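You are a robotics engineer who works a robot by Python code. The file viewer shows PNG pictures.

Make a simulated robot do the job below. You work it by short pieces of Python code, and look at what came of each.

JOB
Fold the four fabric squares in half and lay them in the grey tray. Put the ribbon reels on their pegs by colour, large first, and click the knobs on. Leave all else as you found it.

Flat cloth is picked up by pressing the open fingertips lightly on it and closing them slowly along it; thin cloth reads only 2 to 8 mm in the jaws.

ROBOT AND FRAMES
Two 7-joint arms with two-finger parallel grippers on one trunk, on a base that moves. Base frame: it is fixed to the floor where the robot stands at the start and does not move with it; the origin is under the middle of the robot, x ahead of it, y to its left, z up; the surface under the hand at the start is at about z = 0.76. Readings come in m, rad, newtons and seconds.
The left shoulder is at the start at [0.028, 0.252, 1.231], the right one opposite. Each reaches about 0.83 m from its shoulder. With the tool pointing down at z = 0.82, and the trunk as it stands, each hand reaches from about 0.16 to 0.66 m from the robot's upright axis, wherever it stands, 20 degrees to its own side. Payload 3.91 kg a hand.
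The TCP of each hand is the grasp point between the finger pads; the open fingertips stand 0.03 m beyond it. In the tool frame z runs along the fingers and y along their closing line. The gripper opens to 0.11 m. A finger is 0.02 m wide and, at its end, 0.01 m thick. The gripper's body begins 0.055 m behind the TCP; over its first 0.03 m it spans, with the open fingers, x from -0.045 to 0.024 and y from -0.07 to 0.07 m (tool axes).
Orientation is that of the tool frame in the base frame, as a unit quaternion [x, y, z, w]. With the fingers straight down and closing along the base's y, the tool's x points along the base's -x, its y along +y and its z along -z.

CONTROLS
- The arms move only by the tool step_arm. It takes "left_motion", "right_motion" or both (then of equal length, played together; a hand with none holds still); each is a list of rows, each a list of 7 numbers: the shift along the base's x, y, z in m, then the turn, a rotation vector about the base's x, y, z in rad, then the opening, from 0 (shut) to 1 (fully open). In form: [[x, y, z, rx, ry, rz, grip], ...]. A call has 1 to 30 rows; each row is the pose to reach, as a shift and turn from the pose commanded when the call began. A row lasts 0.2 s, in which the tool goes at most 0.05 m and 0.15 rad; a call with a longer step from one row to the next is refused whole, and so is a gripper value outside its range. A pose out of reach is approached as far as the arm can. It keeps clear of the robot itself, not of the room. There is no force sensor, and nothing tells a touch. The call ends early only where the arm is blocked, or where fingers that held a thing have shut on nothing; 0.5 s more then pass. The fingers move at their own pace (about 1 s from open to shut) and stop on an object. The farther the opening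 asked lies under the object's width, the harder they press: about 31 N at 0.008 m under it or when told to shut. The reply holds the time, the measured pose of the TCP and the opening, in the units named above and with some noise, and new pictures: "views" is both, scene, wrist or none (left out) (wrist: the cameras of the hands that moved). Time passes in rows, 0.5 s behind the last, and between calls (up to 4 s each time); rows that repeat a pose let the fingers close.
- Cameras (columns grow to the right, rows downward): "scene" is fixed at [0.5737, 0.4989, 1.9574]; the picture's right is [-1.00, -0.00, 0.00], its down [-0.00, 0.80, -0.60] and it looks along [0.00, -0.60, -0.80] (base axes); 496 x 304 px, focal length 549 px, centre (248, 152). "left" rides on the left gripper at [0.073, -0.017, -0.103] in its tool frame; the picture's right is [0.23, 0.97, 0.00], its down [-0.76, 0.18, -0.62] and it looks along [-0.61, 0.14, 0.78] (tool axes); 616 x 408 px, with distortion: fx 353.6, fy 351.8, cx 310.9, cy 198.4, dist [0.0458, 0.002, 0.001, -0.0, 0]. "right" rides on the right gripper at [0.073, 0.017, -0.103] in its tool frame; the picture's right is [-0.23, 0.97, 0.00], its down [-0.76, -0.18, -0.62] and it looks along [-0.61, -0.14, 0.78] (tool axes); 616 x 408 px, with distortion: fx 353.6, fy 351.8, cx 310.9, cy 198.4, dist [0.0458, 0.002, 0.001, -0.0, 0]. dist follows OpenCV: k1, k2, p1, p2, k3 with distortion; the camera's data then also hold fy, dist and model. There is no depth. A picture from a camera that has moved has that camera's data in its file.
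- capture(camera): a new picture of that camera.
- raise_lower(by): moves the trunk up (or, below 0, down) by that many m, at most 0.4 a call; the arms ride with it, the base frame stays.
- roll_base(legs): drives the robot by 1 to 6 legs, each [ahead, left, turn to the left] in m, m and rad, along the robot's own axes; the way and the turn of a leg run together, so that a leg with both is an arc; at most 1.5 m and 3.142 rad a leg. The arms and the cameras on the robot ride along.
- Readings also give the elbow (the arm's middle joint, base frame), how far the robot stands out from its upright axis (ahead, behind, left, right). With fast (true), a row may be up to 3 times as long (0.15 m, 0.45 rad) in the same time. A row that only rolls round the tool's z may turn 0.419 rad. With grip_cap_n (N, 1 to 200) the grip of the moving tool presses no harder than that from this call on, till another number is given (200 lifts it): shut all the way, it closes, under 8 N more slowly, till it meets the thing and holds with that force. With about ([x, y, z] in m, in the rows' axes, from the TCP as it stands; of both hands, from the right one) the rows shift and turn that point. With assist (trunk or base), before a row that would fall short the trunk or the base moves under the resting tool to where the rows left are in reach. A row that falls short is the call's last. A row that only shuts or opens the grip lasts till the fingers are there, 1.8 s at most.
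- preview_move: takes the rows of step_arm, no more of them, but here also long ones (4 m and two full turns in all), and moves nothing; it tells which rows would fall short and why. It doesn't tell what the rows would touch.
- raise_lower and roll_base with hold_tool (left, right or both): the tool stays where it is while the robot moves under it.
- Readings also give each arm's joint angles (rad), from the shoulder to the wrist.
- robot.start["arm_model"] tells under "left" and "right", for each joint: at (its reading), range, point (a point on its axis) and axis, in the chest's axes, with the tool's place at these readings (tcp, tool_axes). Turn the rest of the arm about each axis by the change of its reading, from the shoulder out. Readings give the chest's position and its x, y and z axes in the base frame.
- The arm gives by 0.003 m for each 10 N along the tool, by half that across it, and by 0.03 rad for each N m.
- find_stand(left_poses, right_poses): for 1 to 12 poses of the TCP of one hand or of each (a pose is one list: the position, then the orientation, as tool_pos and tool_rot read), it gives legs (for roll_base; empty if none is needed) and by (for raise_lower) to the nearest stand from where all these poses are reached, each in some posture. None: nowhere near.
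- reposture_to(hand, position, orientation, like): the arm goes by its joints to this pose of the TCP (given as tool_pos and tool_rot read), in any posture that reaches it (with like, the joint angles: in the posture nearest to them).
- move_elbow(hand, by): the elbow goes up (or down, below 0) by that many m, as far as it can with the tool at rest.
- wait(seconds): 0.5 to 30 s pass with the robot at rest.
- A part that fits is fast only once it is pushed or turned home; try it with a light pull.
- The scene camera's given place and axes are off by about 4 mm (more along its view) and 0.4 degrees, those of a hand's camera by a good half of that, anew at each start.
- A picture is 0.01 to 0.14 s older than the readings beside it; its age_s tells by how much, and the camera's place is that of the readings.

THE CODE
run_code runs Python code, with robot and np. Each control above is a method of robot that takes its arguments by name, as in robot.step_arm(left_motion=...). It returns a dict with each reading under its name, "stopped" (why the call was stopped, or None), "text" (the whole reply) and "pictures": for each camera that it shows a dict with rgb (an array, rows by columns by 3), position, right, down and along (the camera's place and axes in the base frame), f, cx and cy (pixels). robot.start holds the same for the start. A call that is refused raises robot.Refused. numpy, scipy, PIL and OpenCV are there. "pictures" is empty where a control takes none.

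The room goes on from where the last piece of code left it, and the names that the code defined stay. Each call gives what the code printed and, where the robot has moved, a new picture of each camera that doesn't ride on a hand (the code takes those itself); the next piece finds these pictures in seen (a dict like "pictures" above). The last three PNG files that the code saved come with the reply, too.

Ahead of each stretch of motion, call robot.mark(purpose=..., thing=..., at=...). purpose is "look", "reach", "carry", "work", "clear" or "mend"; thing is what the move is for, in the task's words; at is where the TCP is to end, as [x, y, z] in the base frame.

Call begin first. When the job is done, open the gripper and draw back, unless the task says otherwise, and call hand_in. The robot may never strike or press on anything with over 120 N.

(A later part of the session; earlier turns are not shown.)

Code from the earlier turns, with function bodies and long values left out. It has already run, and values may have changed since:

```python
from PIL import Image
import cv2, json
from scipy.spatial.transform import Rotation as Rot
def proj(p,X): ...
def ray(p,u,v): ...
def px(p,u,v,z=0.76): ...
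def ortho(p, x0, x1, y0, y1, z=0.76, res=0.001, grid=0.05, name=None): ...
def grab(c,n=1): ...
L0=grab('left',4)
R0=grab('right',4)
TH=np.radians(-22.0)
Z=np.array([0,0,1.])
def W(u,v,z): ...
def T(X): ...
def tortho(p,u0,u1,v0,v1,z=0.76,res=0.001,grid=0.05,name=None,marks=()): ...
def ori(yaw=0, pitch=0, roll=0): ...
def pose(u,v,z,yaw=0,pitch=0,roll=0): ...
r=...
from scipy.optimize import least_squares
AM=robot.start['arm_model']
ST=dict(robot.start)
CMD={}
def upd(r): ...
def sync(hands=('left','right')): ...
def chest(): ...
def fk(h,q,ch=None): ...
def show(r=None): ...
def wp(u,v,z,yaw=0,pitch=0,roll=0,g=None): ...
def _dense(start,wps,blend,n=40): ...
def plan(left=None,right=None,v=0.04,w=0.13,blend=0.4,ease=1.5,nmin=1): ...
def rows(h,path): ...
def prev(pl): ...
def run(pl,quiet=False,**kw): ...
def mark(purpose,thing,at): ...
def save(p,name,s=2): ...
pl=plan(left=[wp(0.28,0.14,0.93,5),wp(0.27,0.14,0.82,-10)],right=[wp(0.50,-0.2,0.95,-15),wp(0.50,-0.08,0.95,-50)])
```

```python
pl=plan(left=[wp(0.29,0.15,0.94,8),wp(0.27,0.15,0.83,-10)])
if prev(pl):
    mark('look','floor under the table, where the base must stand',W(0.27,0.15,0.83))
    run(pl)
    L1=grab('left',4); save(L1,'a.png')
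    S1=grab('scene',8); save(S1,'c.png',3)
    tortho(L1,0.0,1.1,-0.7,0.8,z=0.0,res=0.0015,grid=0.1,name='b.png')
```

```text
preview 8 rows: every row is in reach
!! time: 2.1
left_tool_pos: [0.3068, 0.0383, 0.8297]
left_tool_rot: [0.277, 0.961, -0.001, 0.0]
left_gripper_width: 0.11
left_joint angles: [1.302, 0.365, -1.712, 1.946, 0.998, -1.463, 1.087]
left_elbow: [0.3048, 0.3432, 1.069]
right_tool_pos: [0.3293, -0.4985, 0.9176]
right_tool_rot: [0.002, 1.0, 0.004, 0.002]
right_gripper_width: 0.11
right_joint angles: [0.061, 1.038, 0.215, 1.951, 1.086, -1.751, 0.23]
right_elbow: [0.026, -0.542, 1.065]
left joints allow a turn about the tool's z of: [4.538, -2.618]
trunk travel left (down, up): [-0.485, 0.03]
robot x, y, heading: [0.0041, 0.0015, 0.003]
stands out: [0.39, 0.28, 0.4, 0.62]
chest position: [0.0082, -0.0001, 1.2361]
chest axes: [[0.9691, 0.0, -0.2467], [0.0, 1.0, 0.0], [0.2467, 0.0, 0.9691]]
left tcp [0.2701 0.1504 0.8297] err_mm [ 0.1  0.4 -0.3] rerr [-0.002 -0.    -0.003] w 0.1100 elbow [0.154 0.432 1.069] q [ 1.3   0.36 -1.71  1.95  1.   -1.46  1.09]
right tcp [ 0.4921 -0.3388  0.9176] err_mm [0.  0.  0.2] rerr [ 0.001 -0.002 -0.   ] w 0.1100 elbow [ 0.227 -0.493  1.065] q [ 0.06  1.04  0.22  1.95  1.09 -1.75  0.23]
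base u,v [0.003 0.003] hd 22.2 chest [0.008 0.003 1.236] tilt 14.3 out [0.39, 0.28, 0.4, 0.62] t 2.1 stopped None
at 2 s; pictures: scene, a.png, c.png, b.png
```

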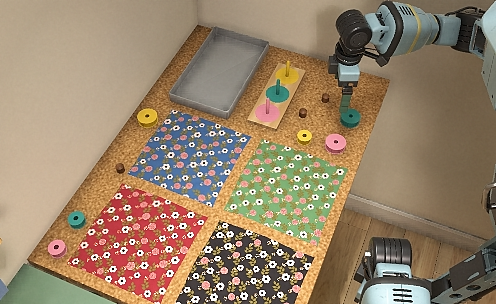

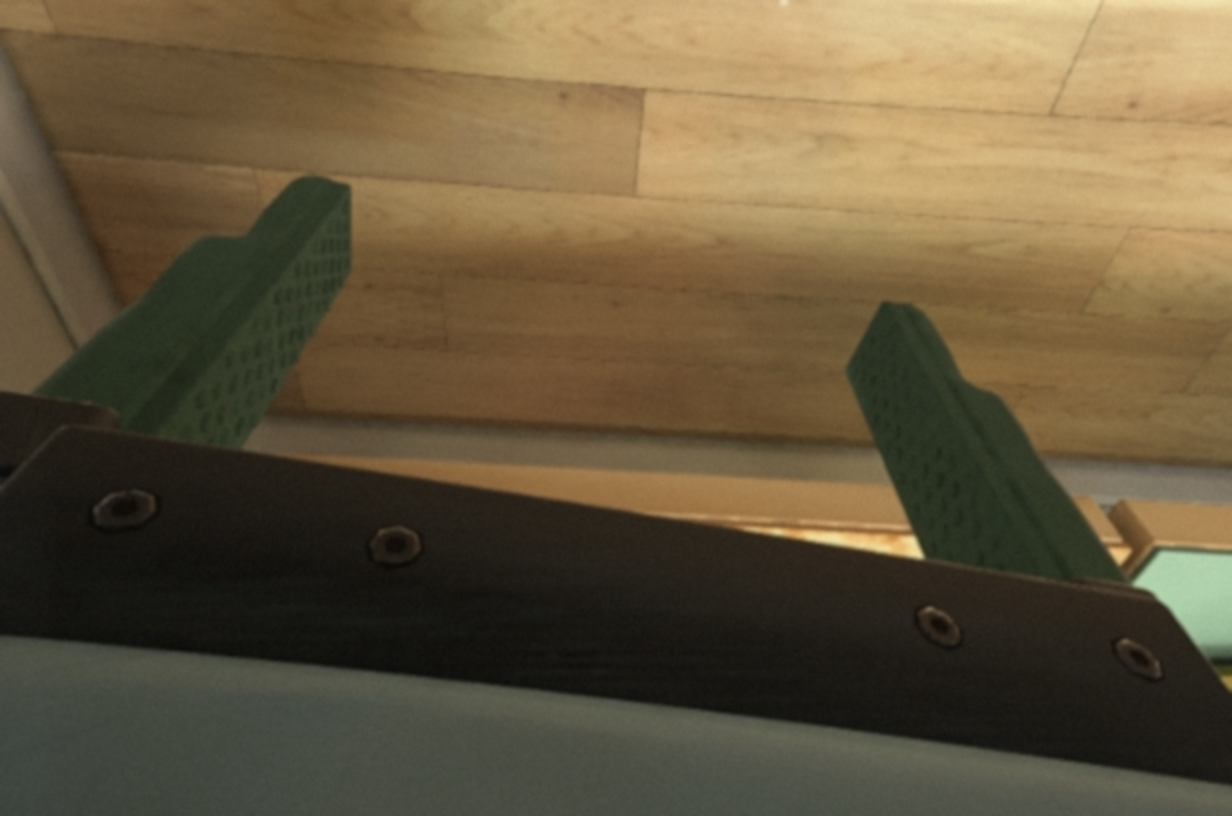

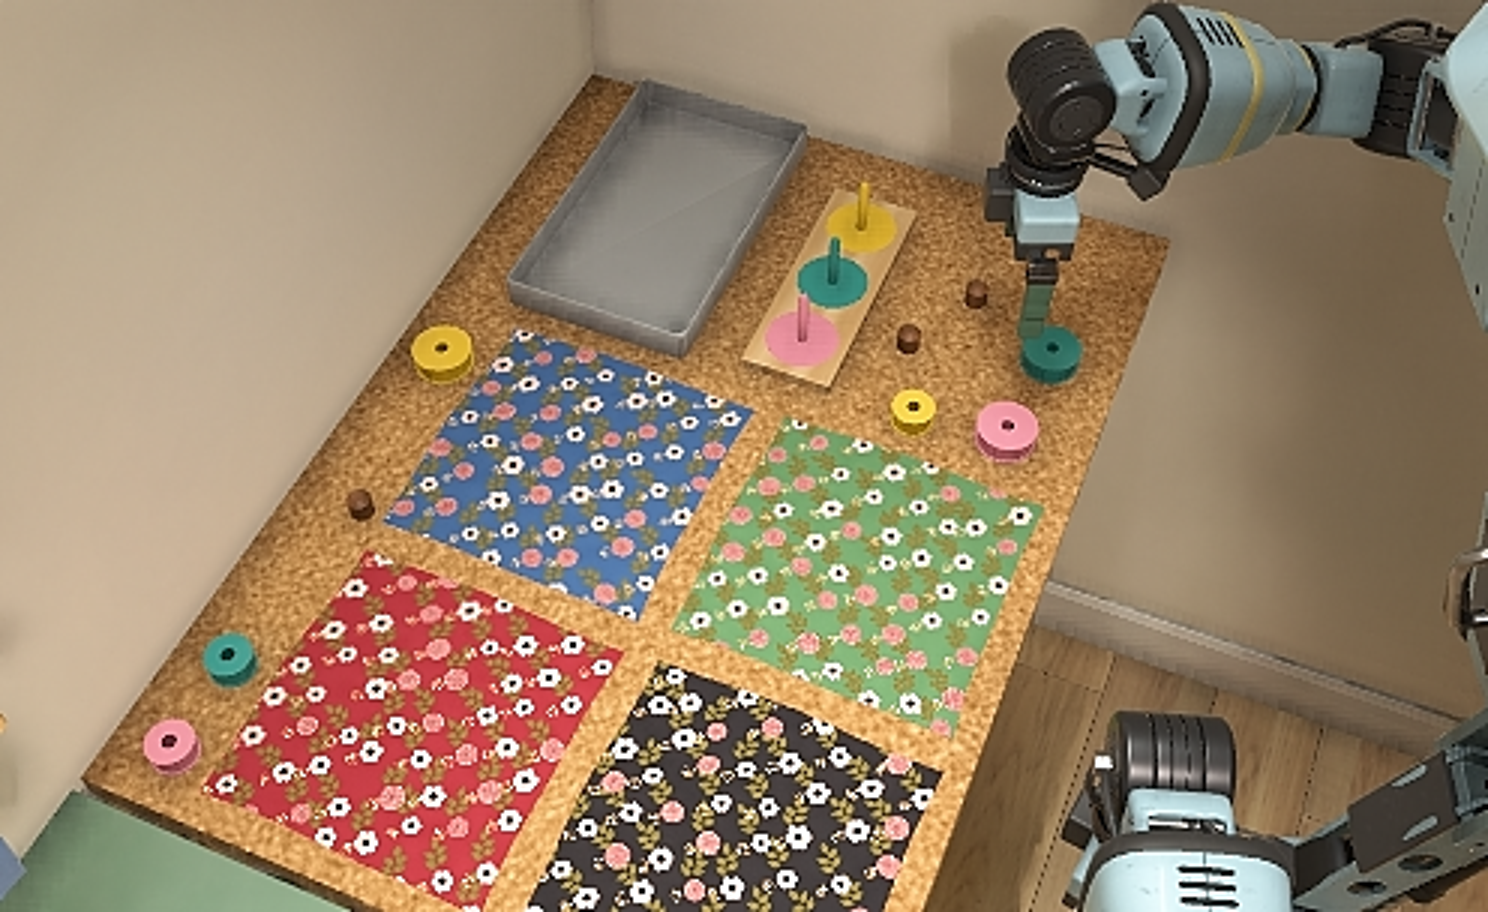

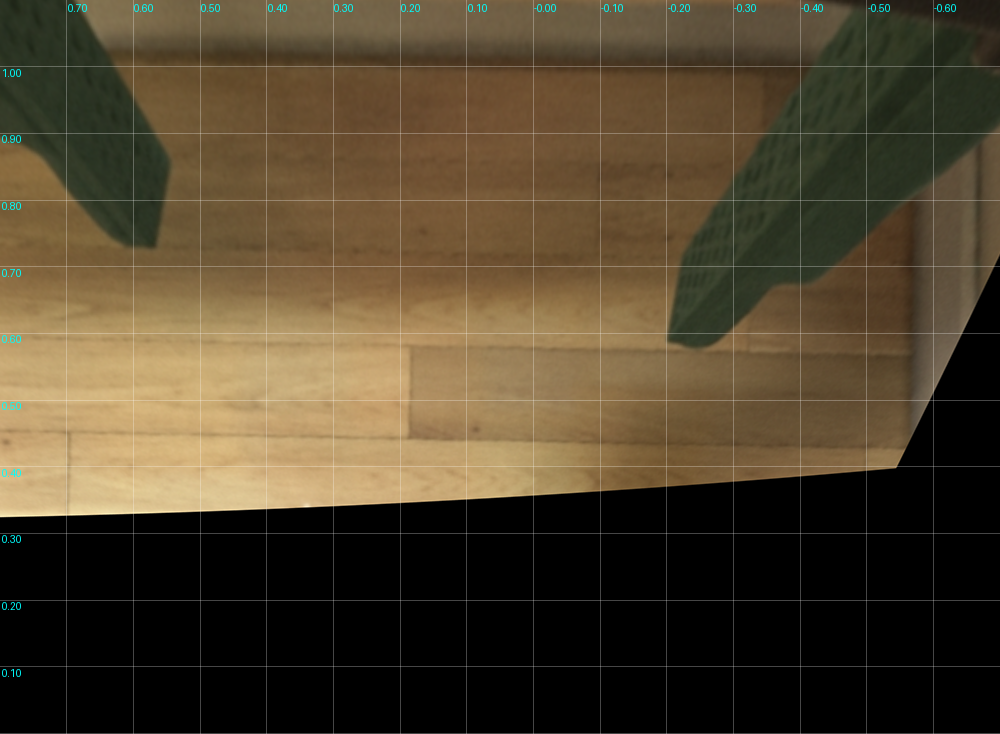

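```python
tortho(S1,0.38,1.0,-0.27,0.36,res=0.0005,name='a.png')
tortho(L0,0.38,0.75,-0.15,0.38,res=0.0005,name='b.png')
tortho(S1,0.6,1.06,-0.62,-0.2,z=0.80,res=0.0004,name='c.png')
def greyo(p,u0,u1,v0,v1,z,res=0.001):
    return np.array(tortho(p,u0,u1,v0,v1,z=z,res=res,grid=0).convert('L')).astype(np.float32)
def match(pa,pb,u0,u1,v0,v1,z,m=0.02,res=0.0005):
    # shift (du,dv) to add to pa's coordinates to get pb's
    A=greyo(pa,u0,u1,v0,v1,z,res); B=greyo(pb,u0-m,u1+m,v0-m,v1+m,z,res)
    A=A-cv2.GaussianBlur(A,(0,0),0.01/res); B=B-cv2.GaussianBlur(B,(0,0),0.01/res)
    C=cv2.matchTemplate(B,A,cv2.TM_CCOEFF_NORMED); i,j=np.unravel_index(C.argmax(),C.shape)
    return np.array([m-i*res,m-j*res,C.max()])
for z in[0.755,0.76,0.765]:
    print(z,'L',match(S1,L0,0.45,0.52,0.09,0.17,z),match(S1,L0,0.55,0.62,0.09,0.17,z),match(S1,L0,0.55,0.62,0.18,0.24,z),'R',match(S1,R0,0.53,0.58,-0.205,-0.16,z))
```

```text
0.755 L [-0.0065  0.003   0.8915] [-0.007   0.002   0.8674] [-0.006   0.002   0.8646] R [-0.016   0.0135  0.1501]
0.76 L [-0.008   0.      0.8853] [-0.0095 -0.001   0.8472] [-0.009  -0.0015  0.8561] R [-0.0175  0.007   0.1374]
0.765 L [-0.0095 -0.0025  0.8593] [-0.012  -0.0035  0.818 ] [-0.0115 -0.0055  0.8411] R [ 0.0085 -0.016   0.1766]
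at 2 s; pictures: a.png, b.png, c.png
```

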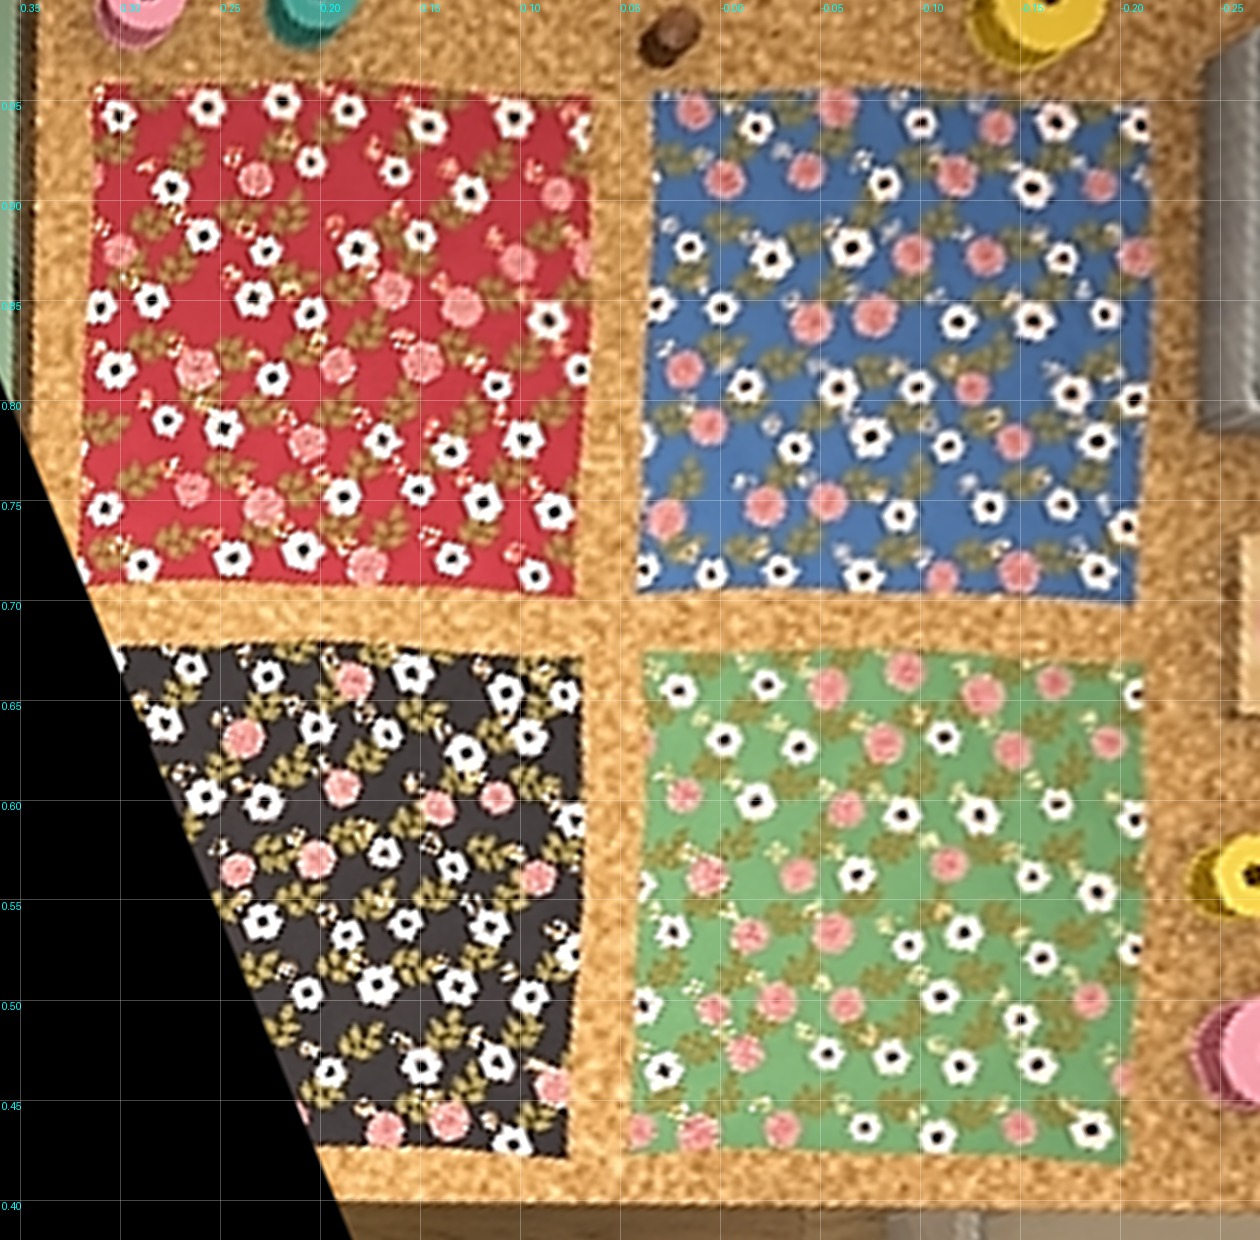

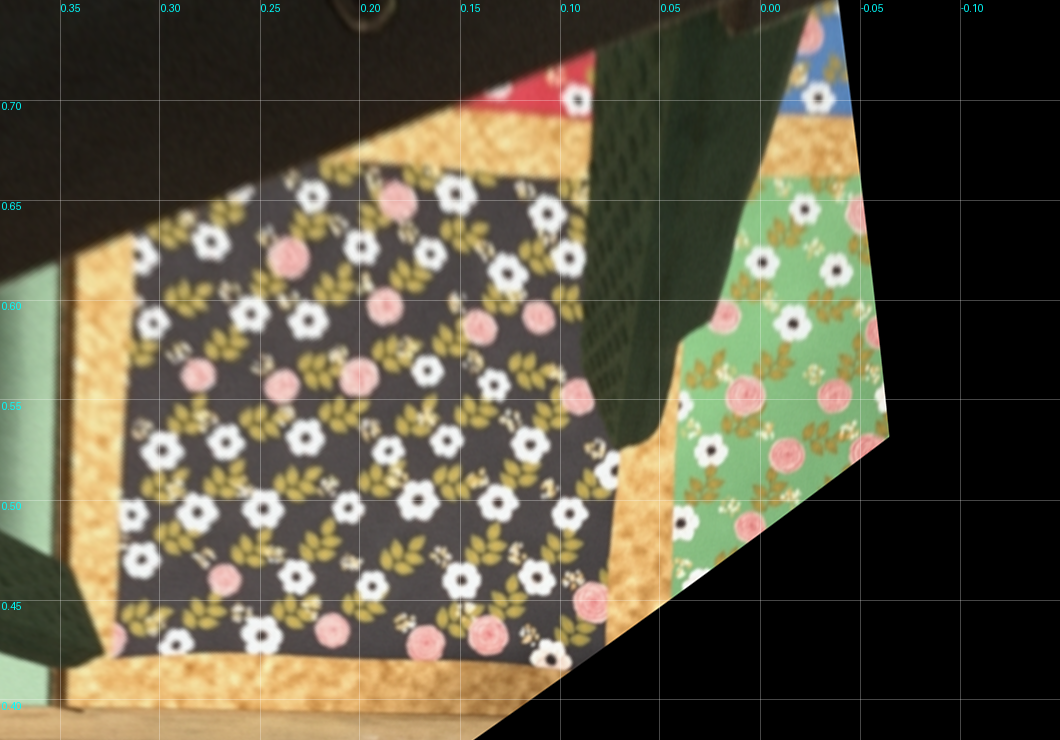

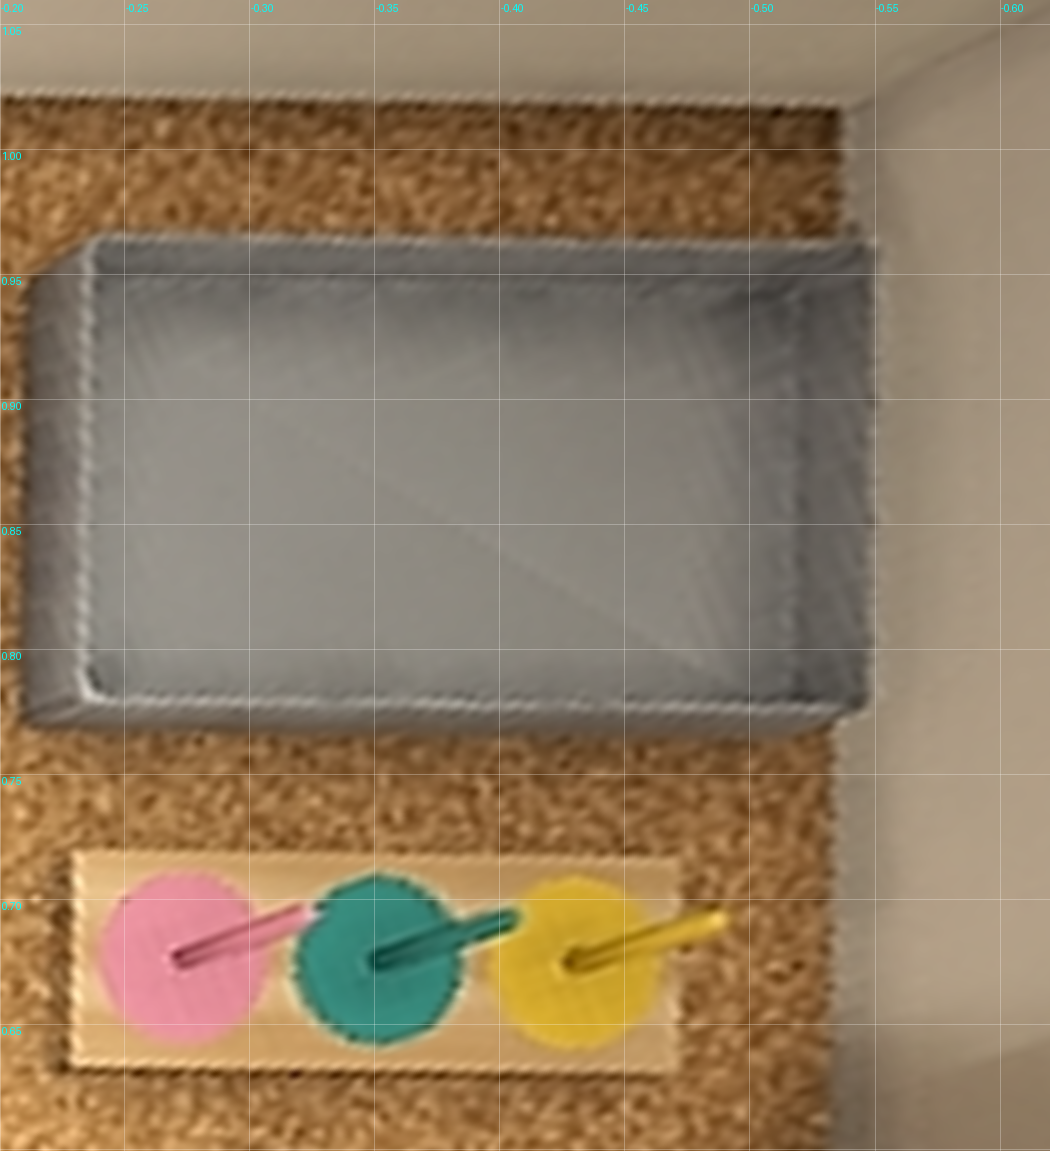

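```python
def run(pl,quiet=False,**kw):
    N=len(next(iter(pl.values())))
    for a in range(0,N,30):
        r=robot.step_arm(**{h+'_motion':rows(h,x[a:a+30]) for h,x in pl.items()},**kw)
        upd(r)
        for h,x in pl.items(): CMD[h]=list(x[a:a+30][-1])
        extra=[k for k in r if k not in robot.start and 'joints allow' not in k]
        if r['stopped'] or extra:
            print('!!',r['stopped'],{k:r[k] for k in extra})
            if r['stopped'] or any('short' in k for k in extra):
                print(r['text']); sync(pl.keys()); show(); raise RuntimeError('move ended early')
    if not quiet: show()
    return r
def base():
    b=ST['robot x, y, heading']; return np.array([b[0],b[1],0.]),b[2]
def stand(u,v,hd): return W(u,v,0),TH+np.radians(hd)
def carry_tf(A,B):
    R=Rot.from_rotvec(Z*(B[1]-A[1]))
    return lambda w:[R.apply(w[0]-A[0])+B[0],R*w[1],w[2]]
def leg(A,B):
    th=B[1]-A[1]; d=Rot.from_rotvec(-Z*A[1]).apply(B[0]-A[0])[:2]
    if abs(th)>1e-4:
        M=np.array([[np.sin(th),-(1-np.cos(th))],[1-np.cos(th),np.sin(th)]])/th; d=np.linalg.solve(M,d)
    return [float(d[0]),float(d[1]),float(th)]
def roll(*Bs,**kw):
    A=base(); legs=[]; a=A
    for B in Bs: legs.append(leg(a,B)); a=B
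    t0=ST['time']; r=robot.roll_base(legs=legs,**kw); upd(r)
    extra=[k for k in r if k not in robot.start and 'joints allow' not in k]
    print('legs',np.round(legs,3),'dt',ST['time']-t0,r['stopped'],{k:r[k] for k in extra})
    if kw.get('hold_tool'): sync()
    else:
        f=carry_tf(A,base())
        for h in CMD: CMD[h]=f(CMD[h])
    show(); return r
def swivel(h):
    _,_,P=fk(h,ST[h+'_joint angles']); s,e,w=P[1],P[3],P[5]
    a=(w-s)/np.linalg.norm(w-s); d=(e-s)-a*((e-s)@a); dn=-Z+a*a[2]; dn/=np.linalg.norm(dn)
    return np.degrees(np.arccos(d@dn/np.linalg.norm(d))).round(1),np.linalg.norm(w-s).round(3),np.linalg.norm(d).round(3)
print(swivel('left'),swivel('right'))
GP=0.045/0.11
B1=stand(0.03,-0.03,-22)
tl=wp(0.542,0.003,1.0,-91.3,g=GP); tr=wp(0.538,-0.174,1.0,-91.3,g=GP)
f=carry_tf(B1,base()); l,r_=f(tl),f(tr)
print(T(l[0]),T(r_[0]))
pl=plan(left=[wp(0.28,0.22,0.97,-25,g=0.75),l],right=[wp(0.50,-0.15,0.99,-5,g=0.75),r_])
prev(pl)
```

```text
(np.float64(77.3), np.float64(0.41), np.float64(0.247)) (np.float64(65.4), np.float64(0.409), np.float64(0.247))
[0.3475 0.3834 1.    ] [0.4679 0.2536 1.    ]
preview 17 rows: every row is in reach
at 2 s; pictures: scene
```

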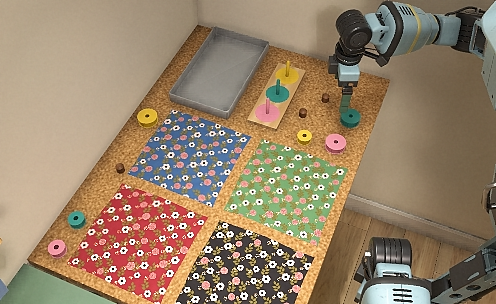

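```python
def chest_at(B,dz=0,dx=0,tilt=None):
    # chest pose if the robot stood at B (same trunk unless changed)
    c,A=chest(); A0=base(); R=Rot.from_rotvec(Z*(B[1]-A0[1])); c=R.apply(c-A0[0])+B[0]; A=R.as_matrix()@A
    fw=np.array([np.cos(B[1]),np.sin(B[1]),0]); c=c+dz*Z+dx*fw
    if tilt: A=Rot.from_rotvec(A[:,1]*np.radians(tilt)).as_matrix()@A
    return c,A
def sw_of(h,P):
    s,e,w=P[1],P[3],P[5]; a=(w-s)/np.linalg.norm(w-s); d=(e-s)-a*((e-s)@a); dn=-Z+a*a[2]; dn/=np.linalg.norm(dn)
    o=np.cross(dn,a) if h=='right' else np.cross(a,dn)
    return np.degrees(np.arctan2(d@o,d@dn))
def ik(h,w,sw=70,ch=None,q0=None):
    rg=np.array(AM[h]['range']); q0=np.clip(np.array(ST[h+'_joint angles'] if q0 is None else q0,float),rg[:,0]+1e-3,rg[:,1]-1e-3)
    def f(q):
        p,R,P=fk(h,q,ch); return np.r_[(p-w[0])*10,(Rot.from_matrix(R)*w[1].inv()).as_rotvec(),np.radians(sw_of(h,P)-sw)*0.05]
    s=least_squares(f,q0,bounds=(rg[:,0],rg[:,1])); P=fk(h,s.x,ch)[2]
    return s.x,np.linalg.norm(s.fun[:6]),P
def ikp(h,w,sw=70,ch=None,q0=None):
    q,e,P=ik(h,w,sw,ch,q0); print(h,'q',q.round(2),'res %.3f'%e,'sw %.0f'%sw_of(h,P),'d %.3f'%np.linalg.norm(P[5]-P[1]),'elbow',T(P[3]).round(3),'wrist',T(P[5]).round(3)); return q
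print([sw_of(h,fk(h,ST[h+'_joint angles'])[2]) for h in CMD])
tl=wp(0.545,0.284,1.0,-91.3,g=GP); tr=wp(0.540,0.106,1.0,-91.3,g=GP)
for sw in[50,70,90]:
    ikp('left',tl,sw); ikp('right',tr,sw,q0=[1.2,0.2,1.2,1.2,-1,-1.5,2.5])
pl=plan(left=[wp(0.34,0.22,0.96,-35,g=0.75),tl],right=[wp(0.51,-0.15,0.98,-25,g=0.75),tr])
prev(pl)
```

```text
[np.float64(77.26300962890826), np.float64(65.42469405925195)]
left q [ 1.52 -0.03 -0.93  0.76  0.89 -1.76 -1.35] res 0.000 sw 50 d 0.617 elbow [0.243 0.334 1.151] wrist [0.545 0.284 1.19 ]
right q [ 1.73 -0.29  2.24  0.03 -2.27 -1.9   2.24] res 0.498 sw 50 d 0.641 elbow [ 0.391 -0.034  1.184] wrist [0.622 0.17  1.17 ]
left q [ 1.63  0.03 -1.26  0.76  1.22 -1.64 -1.29] res 0.000 sw 70 d 0.617 elbow [0.244 0.35  1.179] wrist [0.545 0.284 1.19 ]
right q [ 1.53  0.34 -1.24  1.36  1.25 -1.74  2.93] res 0.000 sw 70 d 0.535 elbow [ 0.441 -0.184  1.149] wrist [0.54  0.106 1.19 ]
left q [ 1.76  0.05 -1.59  0.76  1.55 -1.51 -1.26] res 0.000 sw 90 d 0.617 elbow [0.245 0.356 1.21 ] wrist [0.545 0.284 1.19 ]
right q [ 1.75  0.37 -1.59  1.36  1.52 -1.51  2.97] res 0.000 sw 90 d 0.535 elbow [ 0.452 -0.189  1.209] wrist [0.54  0.106 1.19 ]
preview 17 rows: every row is in reach
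at 2 s; pictures: scene
```

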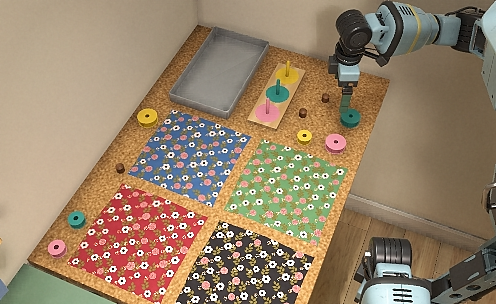

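```python
B1=stand(0.0,0.25,-22)
mark('reach','black fabric square',W(0.545,0.284,0.87))
r=roll(B1)
tl=wp(0.545,0.284,1.0,-91.3,g=GP); tr=wp(0.540,0.106,1.0,-91.3,g=GP)
ikp('left',tl,70); ikp('right',tr,70,q0=[1.5,0.3,-1.2,1.2,1,-1.5,2.3])
pl=plan(left=[wp(0.36,0.22,0.96,-70,g=0.75),tl],right=[wp(0.36,-0.17,0.98,-55,g=0.75),tr])
prev(pl)
```

```text
legs [[-0.003  0.253 -0.771]] dt 2.9 None {}
left tcp [0.295  0.1628 0.83  ] err_mm [ 6.5 -0.7  0. ] rerr [0.    0.    0.001] w 0.1100 elbow [0.405 0.448 1.069] q [ 1.3   0.36 -1.71  1.95  1.   -1.46  1.09]
right tcp [ 0.1212 -0.3448  0.917 ] err_mm [ 7.9 -0.8 -0.4] rerr [-0.001  0.001  0.002] w 0.1100 elbow [-0.177 -0.274  1.065] q [ 0.06  1.04  0.22  1.95  1.09 -1.75  0.23]
base u,v [-0.006  0.24 ] hd -21.3 chest [0.003 0.236 1.236] tilt 14.3 out [0.39, 0.28, 0.4, 0.62] t 5.0 stopped None
left q [ 1.4   0.72 -1.1   1.69  1.28 -1.78 -0.36] res 0.000 sw 70 d 0.470 elbow [0.418 0.56  1.135] wrist [0.545 0.284 1.19 ]
right q [ 1.64 -0.23 -1.3   0.7   1.22 -1.63  2.12] res 0.000 sw 70 d 0.622 elbow [ 0.26  -0.023  1.182] wrist [0.54  0.106 1.19 ]
preview 18 rows: every row is in reach
at 5 s; pictures: scene
```

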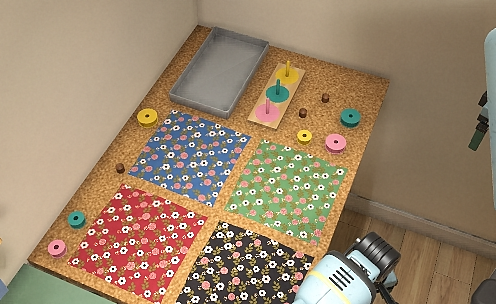

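```python
S2=grab('scene',12)
sync()
def cframe():
    c,A=chest(); return np.array([c[0],c[1],0.]),np.arctan2(-A[0,1],A[1,1])
def roll(*Bs,**kw):
    A=base(); C0=cframe(); legs=[]; a=A
    for B in Bs: legs.append(leg(a,B)); a=B
    t0=ST['time']; r=robot.roll_base(legs=legs,**kw); upd(r)
    extra=[k for k in r if k not in robot.start and 'joints allow' not in k]
    print('legs',np.round(legs,3),'dt',ST['time']-t0,r['stopped'],{k:r[k] for k in extra})
    if kw.get('hold_tool'): sync()
    else:
        f=carry_tf(C0,cframe())
        for h in CMD: CMD[h]=f(CMD[h])
    show(); return r
pl=plan(left=[wp(0.36,0.22,0.96,-70,g=0.75),tl],right=[wp(0.36,-0.17,0.98,-55,g=0.75),tr])
mark('reach','black fabric square',W(0.545,0.284,0.87))
run(pl)
r=robot.raise_lower(by=-0.13); upd(r); print(r['text']); sync(); show()
print([sw_of(h,fk(h,ST[h+'_joint angles'])[2]) for h in CMD])
L2=grab('left',4); R2=grab('right',4)
save(L2,'a.png'); save(R2,'b.png')
```

```text
left tcp [0.5452 0.2848 1.0004] err_mm [0.2 0.8 0.4] rerr [ 0.001  0.002 -0.004] w 0.0439 elbow [0.429 0.57  1.197] q [ 1.68  0.78 -1.49  1.69  1.47 -1.56 -0.32]
right tcp [0.5404 0.1067 1.0001] err_mm [0.4 0.7 0.1] rerr [-0.004 -0.002 -0.002] w 0.0468 elbow [ 0.258 -0.016  1.17 ] q [ 1.59 -0.25 -1.16  0.7   1.06 -1.68  2.09]
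base u,v [-0.006  0.241] hd -21.3 chest [0.003 0.237 1.236] tilt 14.2 out [0.62, 0.28, 0.53, 0.32] t 9.1 stopped None
time: 11.3
left_tool_pos: [0.6128, 0.0592, 0.8711]
left_tool_rot: [0.836, 0.549, 0.0, -0.002]
left_gripper_width: 0.0439
left_joint angles: [1.567, 0.766, -0.96, 1.883, 1.267, -1.887, -0.271]
left_elbow: [0.625, 0.3551, 0.9749]
right_tool_pos: [0.541, -0.1035, 0.8714]
right_tool_rot: [0.835, 0.55, -0.001, 0.001]
right_gripper_width: 0.0468
right_joint angles: [1.578, -0.305, -0.698, 1.051, 0.506, -2.011, 2.068]
right_elbow: [0.252, -0.116, 0.955]
trunk travel left (down, up): [-0.354, 0.16]
robot x, y, heading: [0.0845, 0.2255, -0.756]
stands out: [0.62, 0.3, 0.54, 0.32]
chest position: [0.1261, 0.1864, 1.101]
chest axes: [[0.6273, -0.5919, -0.5061], [0.6863, 0.7273, 0.0001], [0.3681, -0.3474, 0.8625]]
left tcp [0.546  0.2844 0.8711] err_mm [0. 0. 0.] rerr [0. 0. 0.] w 0.0439 elbow [0.446 0.563 0.975] q [ 1.57  0.77 -0.96  1.88  1.27 -1.89 -0.27]
right tcp [0.5404 0.1067 0.8714] err_mm [0. 0. 0.] rerr [0. 0. 0.] w 0.0468 elbow [ 0.277 -0.013  0.955] q [ 1.58 -0.3  -0.7   1.05  0.51 -2.01  2.07]
base u,v [-0.006  0.241] hd -21.3 chest [0.047 0.22  1.101] tilt 30.4 out [0.62, 0.3, 0.54, 0.32] t 11.3 stopped None
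[np.float64(65.4720882992755), np.float64(26.26498432162826)]
at 11 s; pictures: scene, a.png, b.png
```

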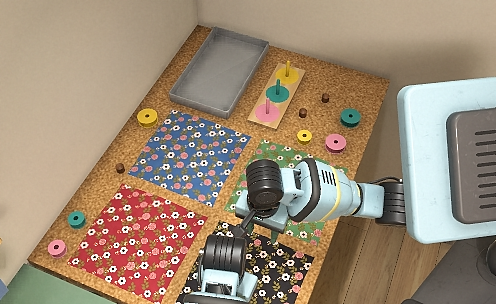

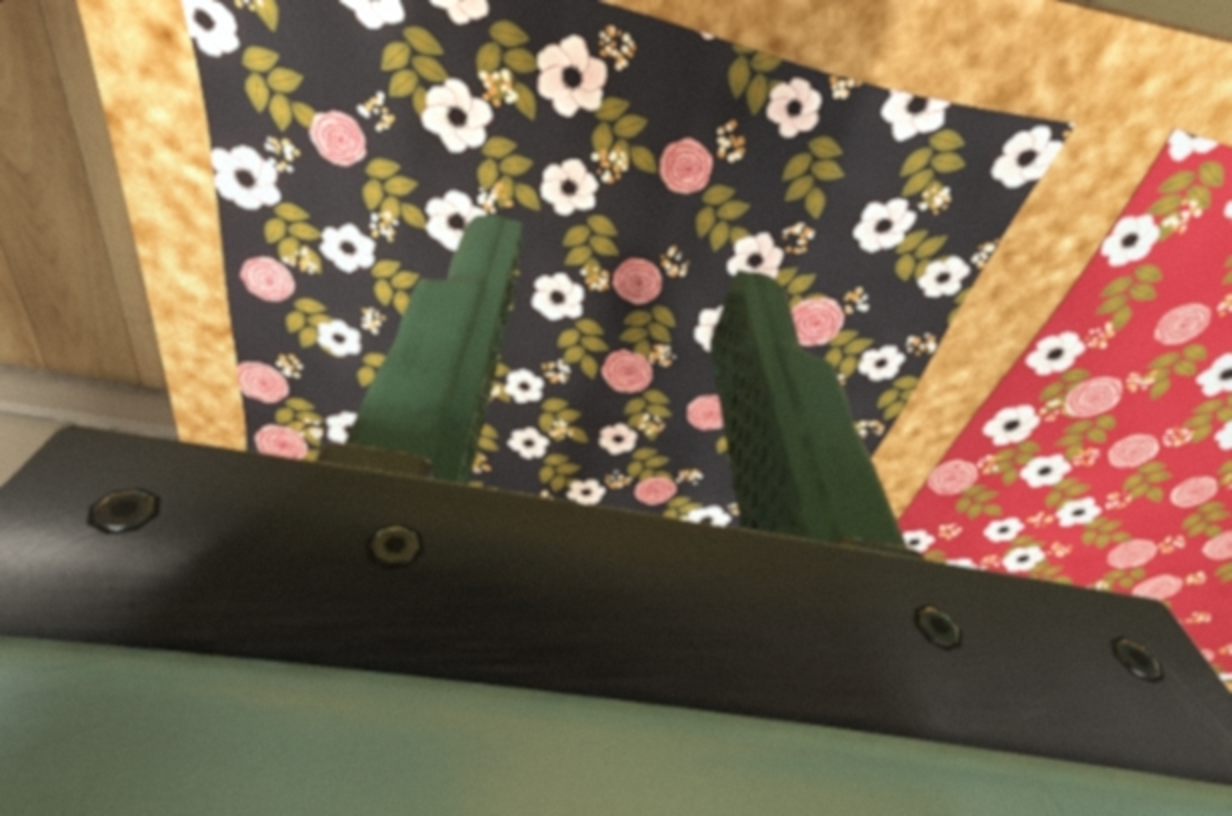

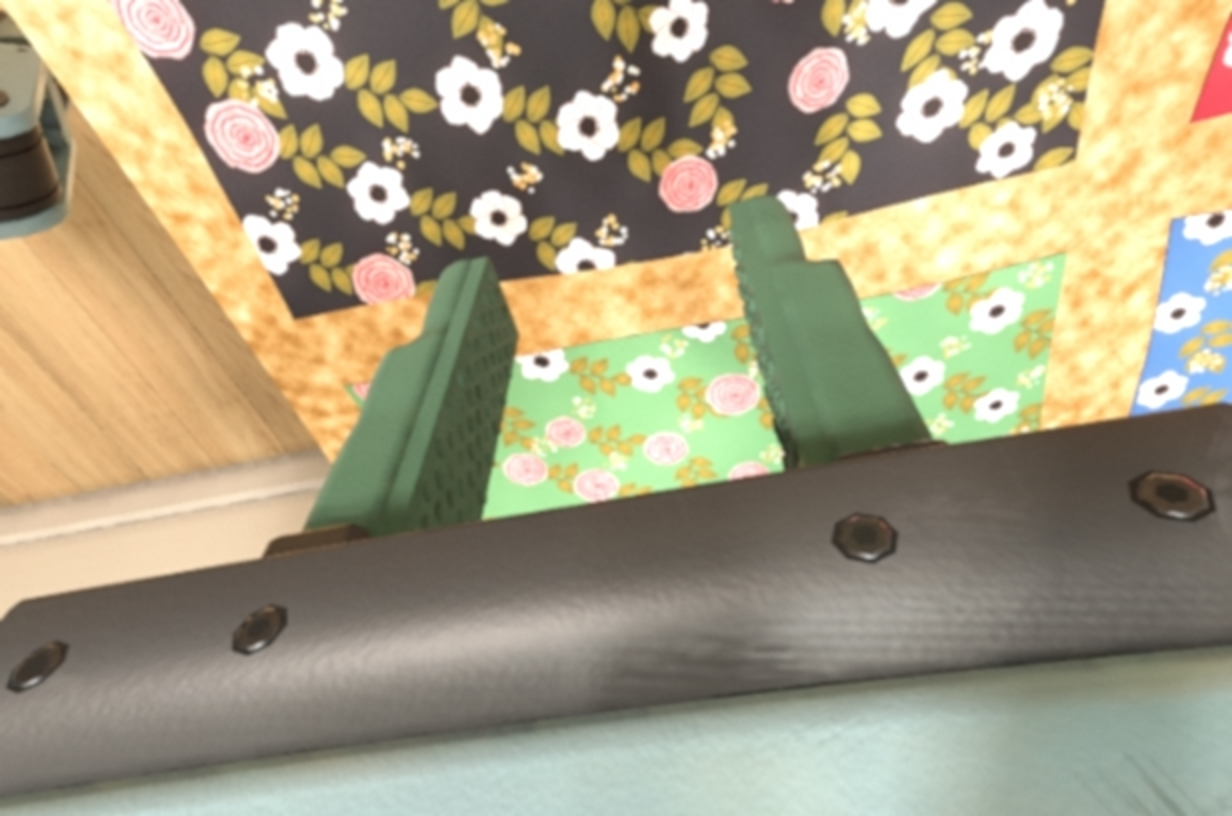

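```python
tortho(L2,0.38,0.72,0.03,0.38,res=0.0004,grid=0.02,name='a.png',marks=[(0.546,0.2844)])
tortho(R2,0.38,0.72,-0.1,0.25,res=0.0004,grid=0.02,name='b.png',marks=[(0.5404,0.1067)])
for z in[0.75,0.755,0.76,0.765]:
    print(z,'L2-L0',match(L2,L0,0.46,0.52,0.27,0.31,z),match(L2,L0,0.55,0.6,0.24,0.30,z),'R2-L0',match(R2,L0,0.45,0.55,0.085,0.13,z),'R2-S',match(R2,S2,0.45,0.65,0.085,0.13,z),'L2-S',match(L2,S2,0.6,0.66,0.2,0.26,z))
```

```text
0.75 L2-L0 [0.004  0.005  0.8495] [0.0025 0.005  0.8952] R2-L0 [0.005  0.003  0.7886] R2-S [ 0.0085 -0.0025  0.396 ] L2-S [ 0.0045 -0.0005  0.6343]
0.755 L2-L0 [0.0005 0.0005 0.8921] [0.     0.0005 0.8823] R2-L0 [0.001 0.001 0.817] R2-S [ 0.006  -0.0015  0.5273] L2-S [ 0.006 -0.001  0.656]
0.76 L2-L0 [-0.0025 -0.004   0.9264] [-0.0025 -0.0045  0.8645] R2-L0 [-0.0025 -0.0005  0.8548] R2-S [ 0.0045 -0.001   0.7002] L2-S [ 0.007  -0.002   0.6345]
0.765 L2-L0 [-0.0055 -0.008   0.9398] [-0.005  -0.009   0.8448] R2-L0 [-0.006  -0.0025  0.8821] R2-S [0.003  0.     0.8504] L2-S [ 0.009  -0.003   0.6051]
at 11 s; pictures: a.png, b.png
```

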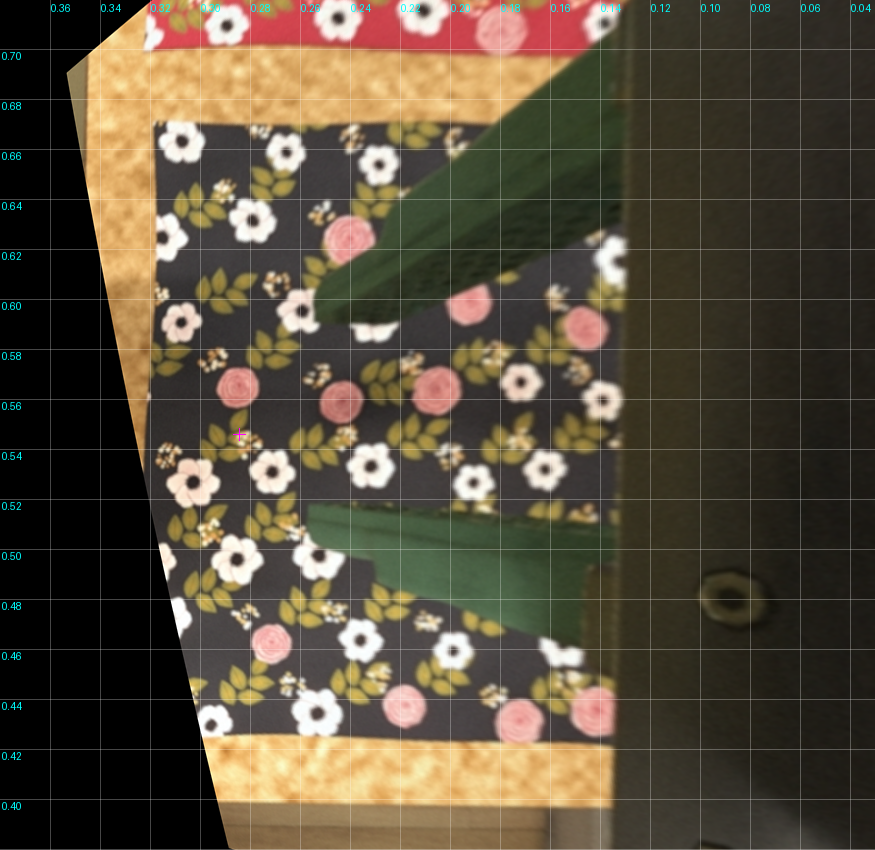

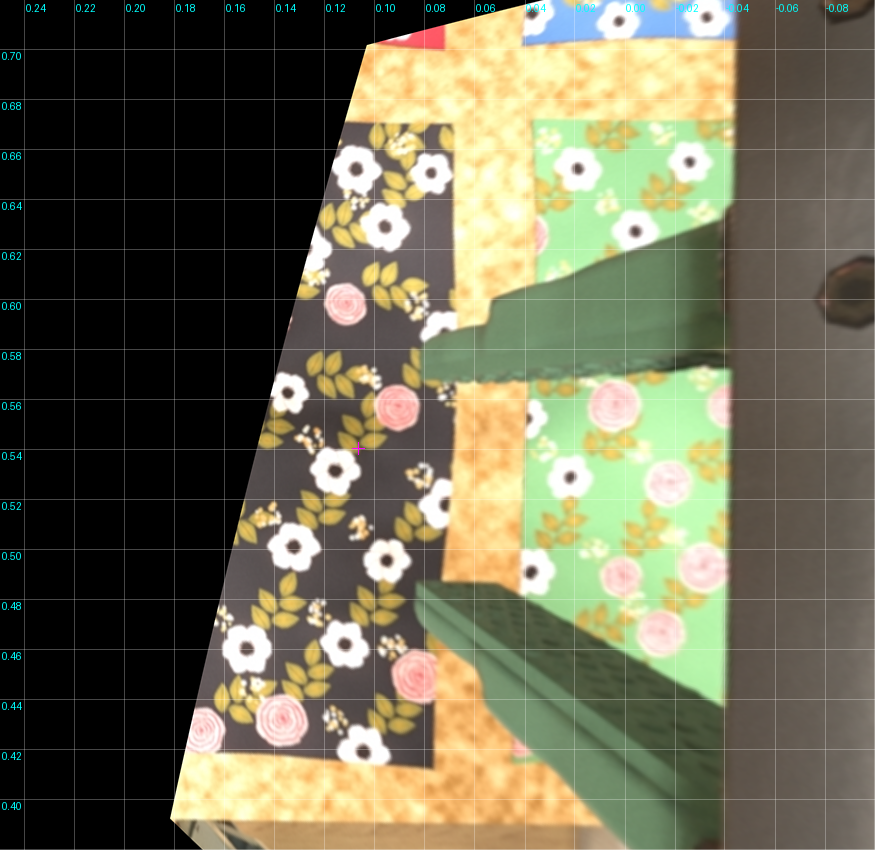

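```python
YW=-91.3
pl=plan(left=[wp(0.548,0.284,0.795,YW)],right=[wp(0.544,0.106,0.804,YW)],v=0.03)
if prev(pl):
    mark('reach','black fabric square',W(0.548,0.284,0.787))
    run(pl)
    L3=grab('left',4); R3=grab('right',4)
    save(L3,'a.png'); save(R3,'b.png')
    for z in[0.752,0.756,0.76,0.764,0.768]:
        print(z,'L',match(L3,L2,0.53,0.565,0.255,0.30,z,m=0.01,res=0.00025),'R',match(R3,R2,0.525,0.56,0.085,0.125,z,m=0.01,res=0.00025))
```

```text
preview 5 rows: every row is in reach
left tcp [0.5477 0.2845 0.7941] err_mm [-0.3  0.5 -0.9] rerr [-0.001  0.003 -0.002] w 0.0439 elbow [0.437 0.571 0.958] q [ 1.5   0.78 -1.1   1.83  1.18 -1.7  -0.3 ]
right tcp [0.5436 0.1065 0.803 ] err_mm [-0.4  0.5 -1. ] rerr [-0.003  0.002  0.001] w 0.0468 elbow [ 0.275 -0.037  0.95 ] q [ 1.6  -0.22 -0.96  0.97  0.74 -1.79  2.15]
base u,v [-0.006  0.241] hd -21.3 chest [0.047 0.22  1.1  ] tilt 30.5 out [0.62, 0.3, 0.54, 0.32] t 12.7 stopped None
0.752 L [0.0005 0.002  0.9073] R [0.0005 0.0025 0.9483]
0.756 L [0.0005 0.0012 0.9119] R [0.0003 0.002  0.956 ]
0.76 L [0.0005 0.0003 0.9075] R [0.     0.0015 0.9586]
0.764 L [ 0.0005 -0.0005  0.892 ] R [-0.0003  0.0008  0.9635]
0.768 L [ 0.0008 -0.0015  0.8605] R [-0.0005  0.0003  0.9684]
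at 13 s; pictures: scene, a.png, b.png
```

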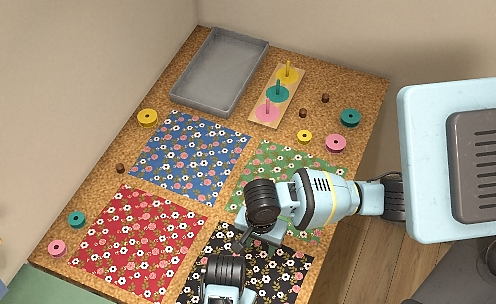

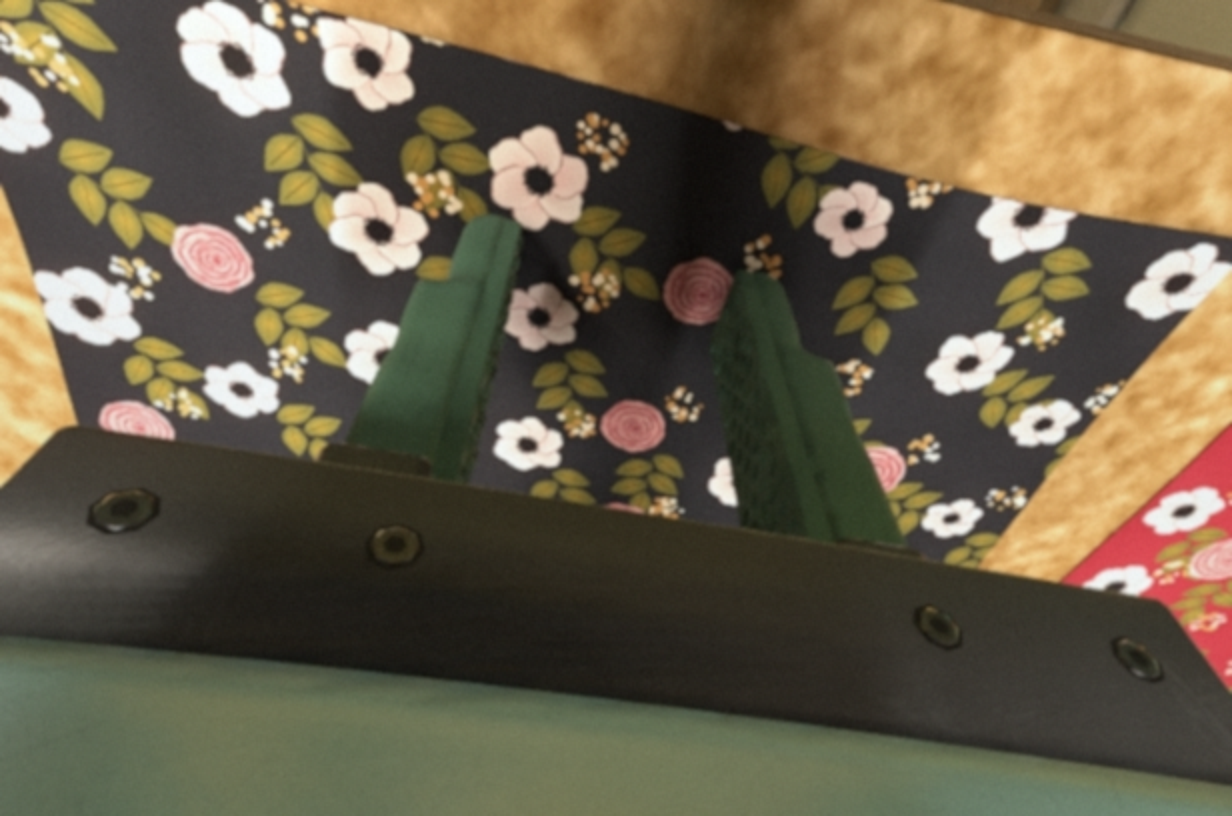

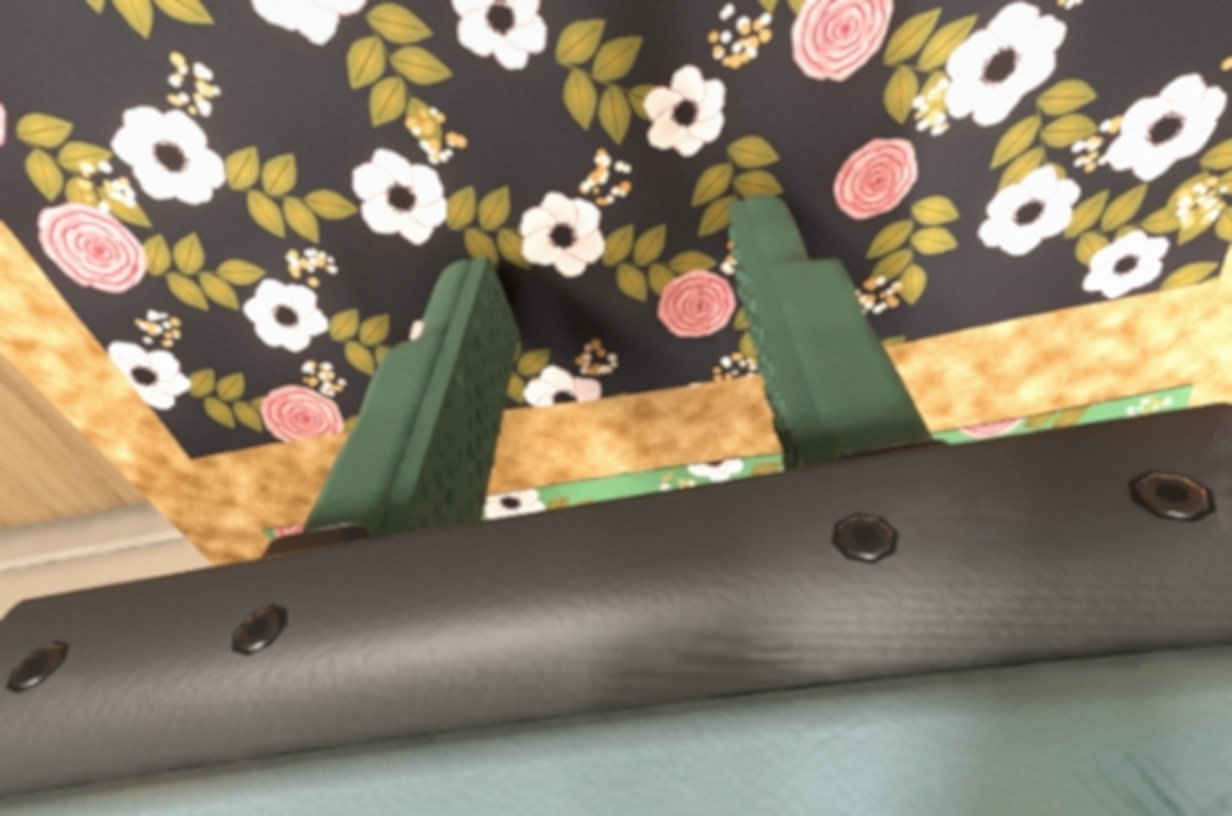

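```python
def handmask(p):
    im=p['rgb'].astype(int); H,Wd=im.shape[:2]
    return im
sift=cv2.SIFT_create(contrastThreshold=0.02)
def feats(pa,pb,u0,u1,v0,v1,z,res=0.0004,tol=0.015):
    A=greyo(pa,u0,u1,v0,v1,z,res).astype(np.uint8); B=greyo(pb,u0,u1,v0,v1,z,res).astype(np.uint8)
    pts=cv2.goodFeaturesToTrack(A,300,0.03,12).reshape(-1,2); out=[]; h=22; m=int(tol/res)
    for x,y in pts.astype(int):
        if min(x,y)<h+m or x>=A.shape[1]-h-m or y>=A.shape[0]-h-m: continue
        t=A[y-h:y+h+1,x-h:x+h+1]
        if t.min()==0: continue
        C=cv2.matchTemplate(B[y-h-m:y+h+m+1,x-h-m:x+h+m+1],t,cv2.TM_CCOEFF_NORMED); i,j=np.unravel_index(C.argmax(),C.shape)
        if C.max()<0.88 or min(i,j)==0 or max(i,j)==2*m: continue
        di=0.5*(C[i-1,j]-C[i+1,j])/(C[i-1,j]-2*C[i,j]+C[i+1,j]); dj=0.5*(C[i,j-1]-C[i,j+1])/(C[i,j-1]-2*C[i,j]+C[i,j+1])
        out.append([u1-y*res,v1-x*res,u1-(y+i+di-m)*res,v1-(x+j+dj-m)*res])
    return np.array(out)
def onplane(p,uv,z0,z):
    c=T(p['position']); return c[:2]+(uv-c[:2])*(c[2]-z)/(c[2]-z0)
def planez(pa,pb,u0,u1,v0,v1,z0,**k):
    F=feats(pa,pb,u0,u1,v0,v1,z0,**k); c=F[:,:2].mean(0)
    def f(x):
        a=onplane(pa,F[:,:2],z0,x[0]); b=onplane(pb,F[:,2:],z0,x[0]); d=a-c
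        return (a+x[1:3]+x[3]*np.stack([-d[:,1],d[:,0]],-1)-b).ravel()
    s=least_squares(f,[z0,0,0,0],loss='cauchy',f_scale=0.0003,x_scale=0.001)
    return s.x,len(F),np.median(np.abs(s.fun))
print(planez(L3,L2,0.4,0.7,0.17,0.36,0.758)); print(planez(R3,R2,0.4,0.7,0.03,0.18,0.766))
```

```text
(array([ 0.7583,  0.0006,  0.0006, -0.0005]), 204, np.float64(5.503649474525307e-05))
(array([ 0.7669, -0.0003,  0.0003,  0.0005]), 144, np.float64(4.503760502719972e-05))
at 13 s; pictures: none, as the robot has not moved
```

```python
pl=plan(left=[wp(0.548,0.284,0.786,YW)],right=[wp(0.544,0.106,0.7945,YW)],v=0.006)
run(pl)
L4=grab('left',4); R4=grab('right',4)
print(T(L4['position']-L3['position']),T(R4['position']-R3['position']))
print(match(L4,L3,0.53,0.565,0.255,0.30,0.7583,m=0.01,res=0.0002),match(R4,R3,0.525,0.56,0.085,0.125,0.7669,m=0.01,res=0.0002))
save(L4,'a.png'); save(R4,'b.png')
```

```text
left tcp [0.5474 0.2838 0.7904] err_mm [-0.6 -0.2  4.4] rerr [0.    0.    0.002] w 0.0439 elbow [0.436 0.571 0.956] q [ 1.49  0.78 -1.1   1.82  1.17 -1.69 -0.3 ]
right tcp [0.5431 0.106  0.7938] err_mm [-0.9 -0.  -0.7] rerr [-0.001 -0.004  0.001] w 0.0437 elbow [ 0.272 -0.037  0.945] q [ 1.58 -0.21 -0.97  0.96  0.73 -1.77  2.14]
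base u,v [-0.006  0.241] hd -21.3 chest [0.047 0.22  1.101] tilt 30.4 out [0.62, 0.31, 0.54, 0.32] t 14.6 stopped None
[-0.0007 -0.0004 -0.0038] [-0.0011 -0.0009 -0.0088]
[-0.0002  0.0002  0.9797] [-0.0006  0.0002  0.9615]
at 15 s; pictures: scene, a.png, b.png
```

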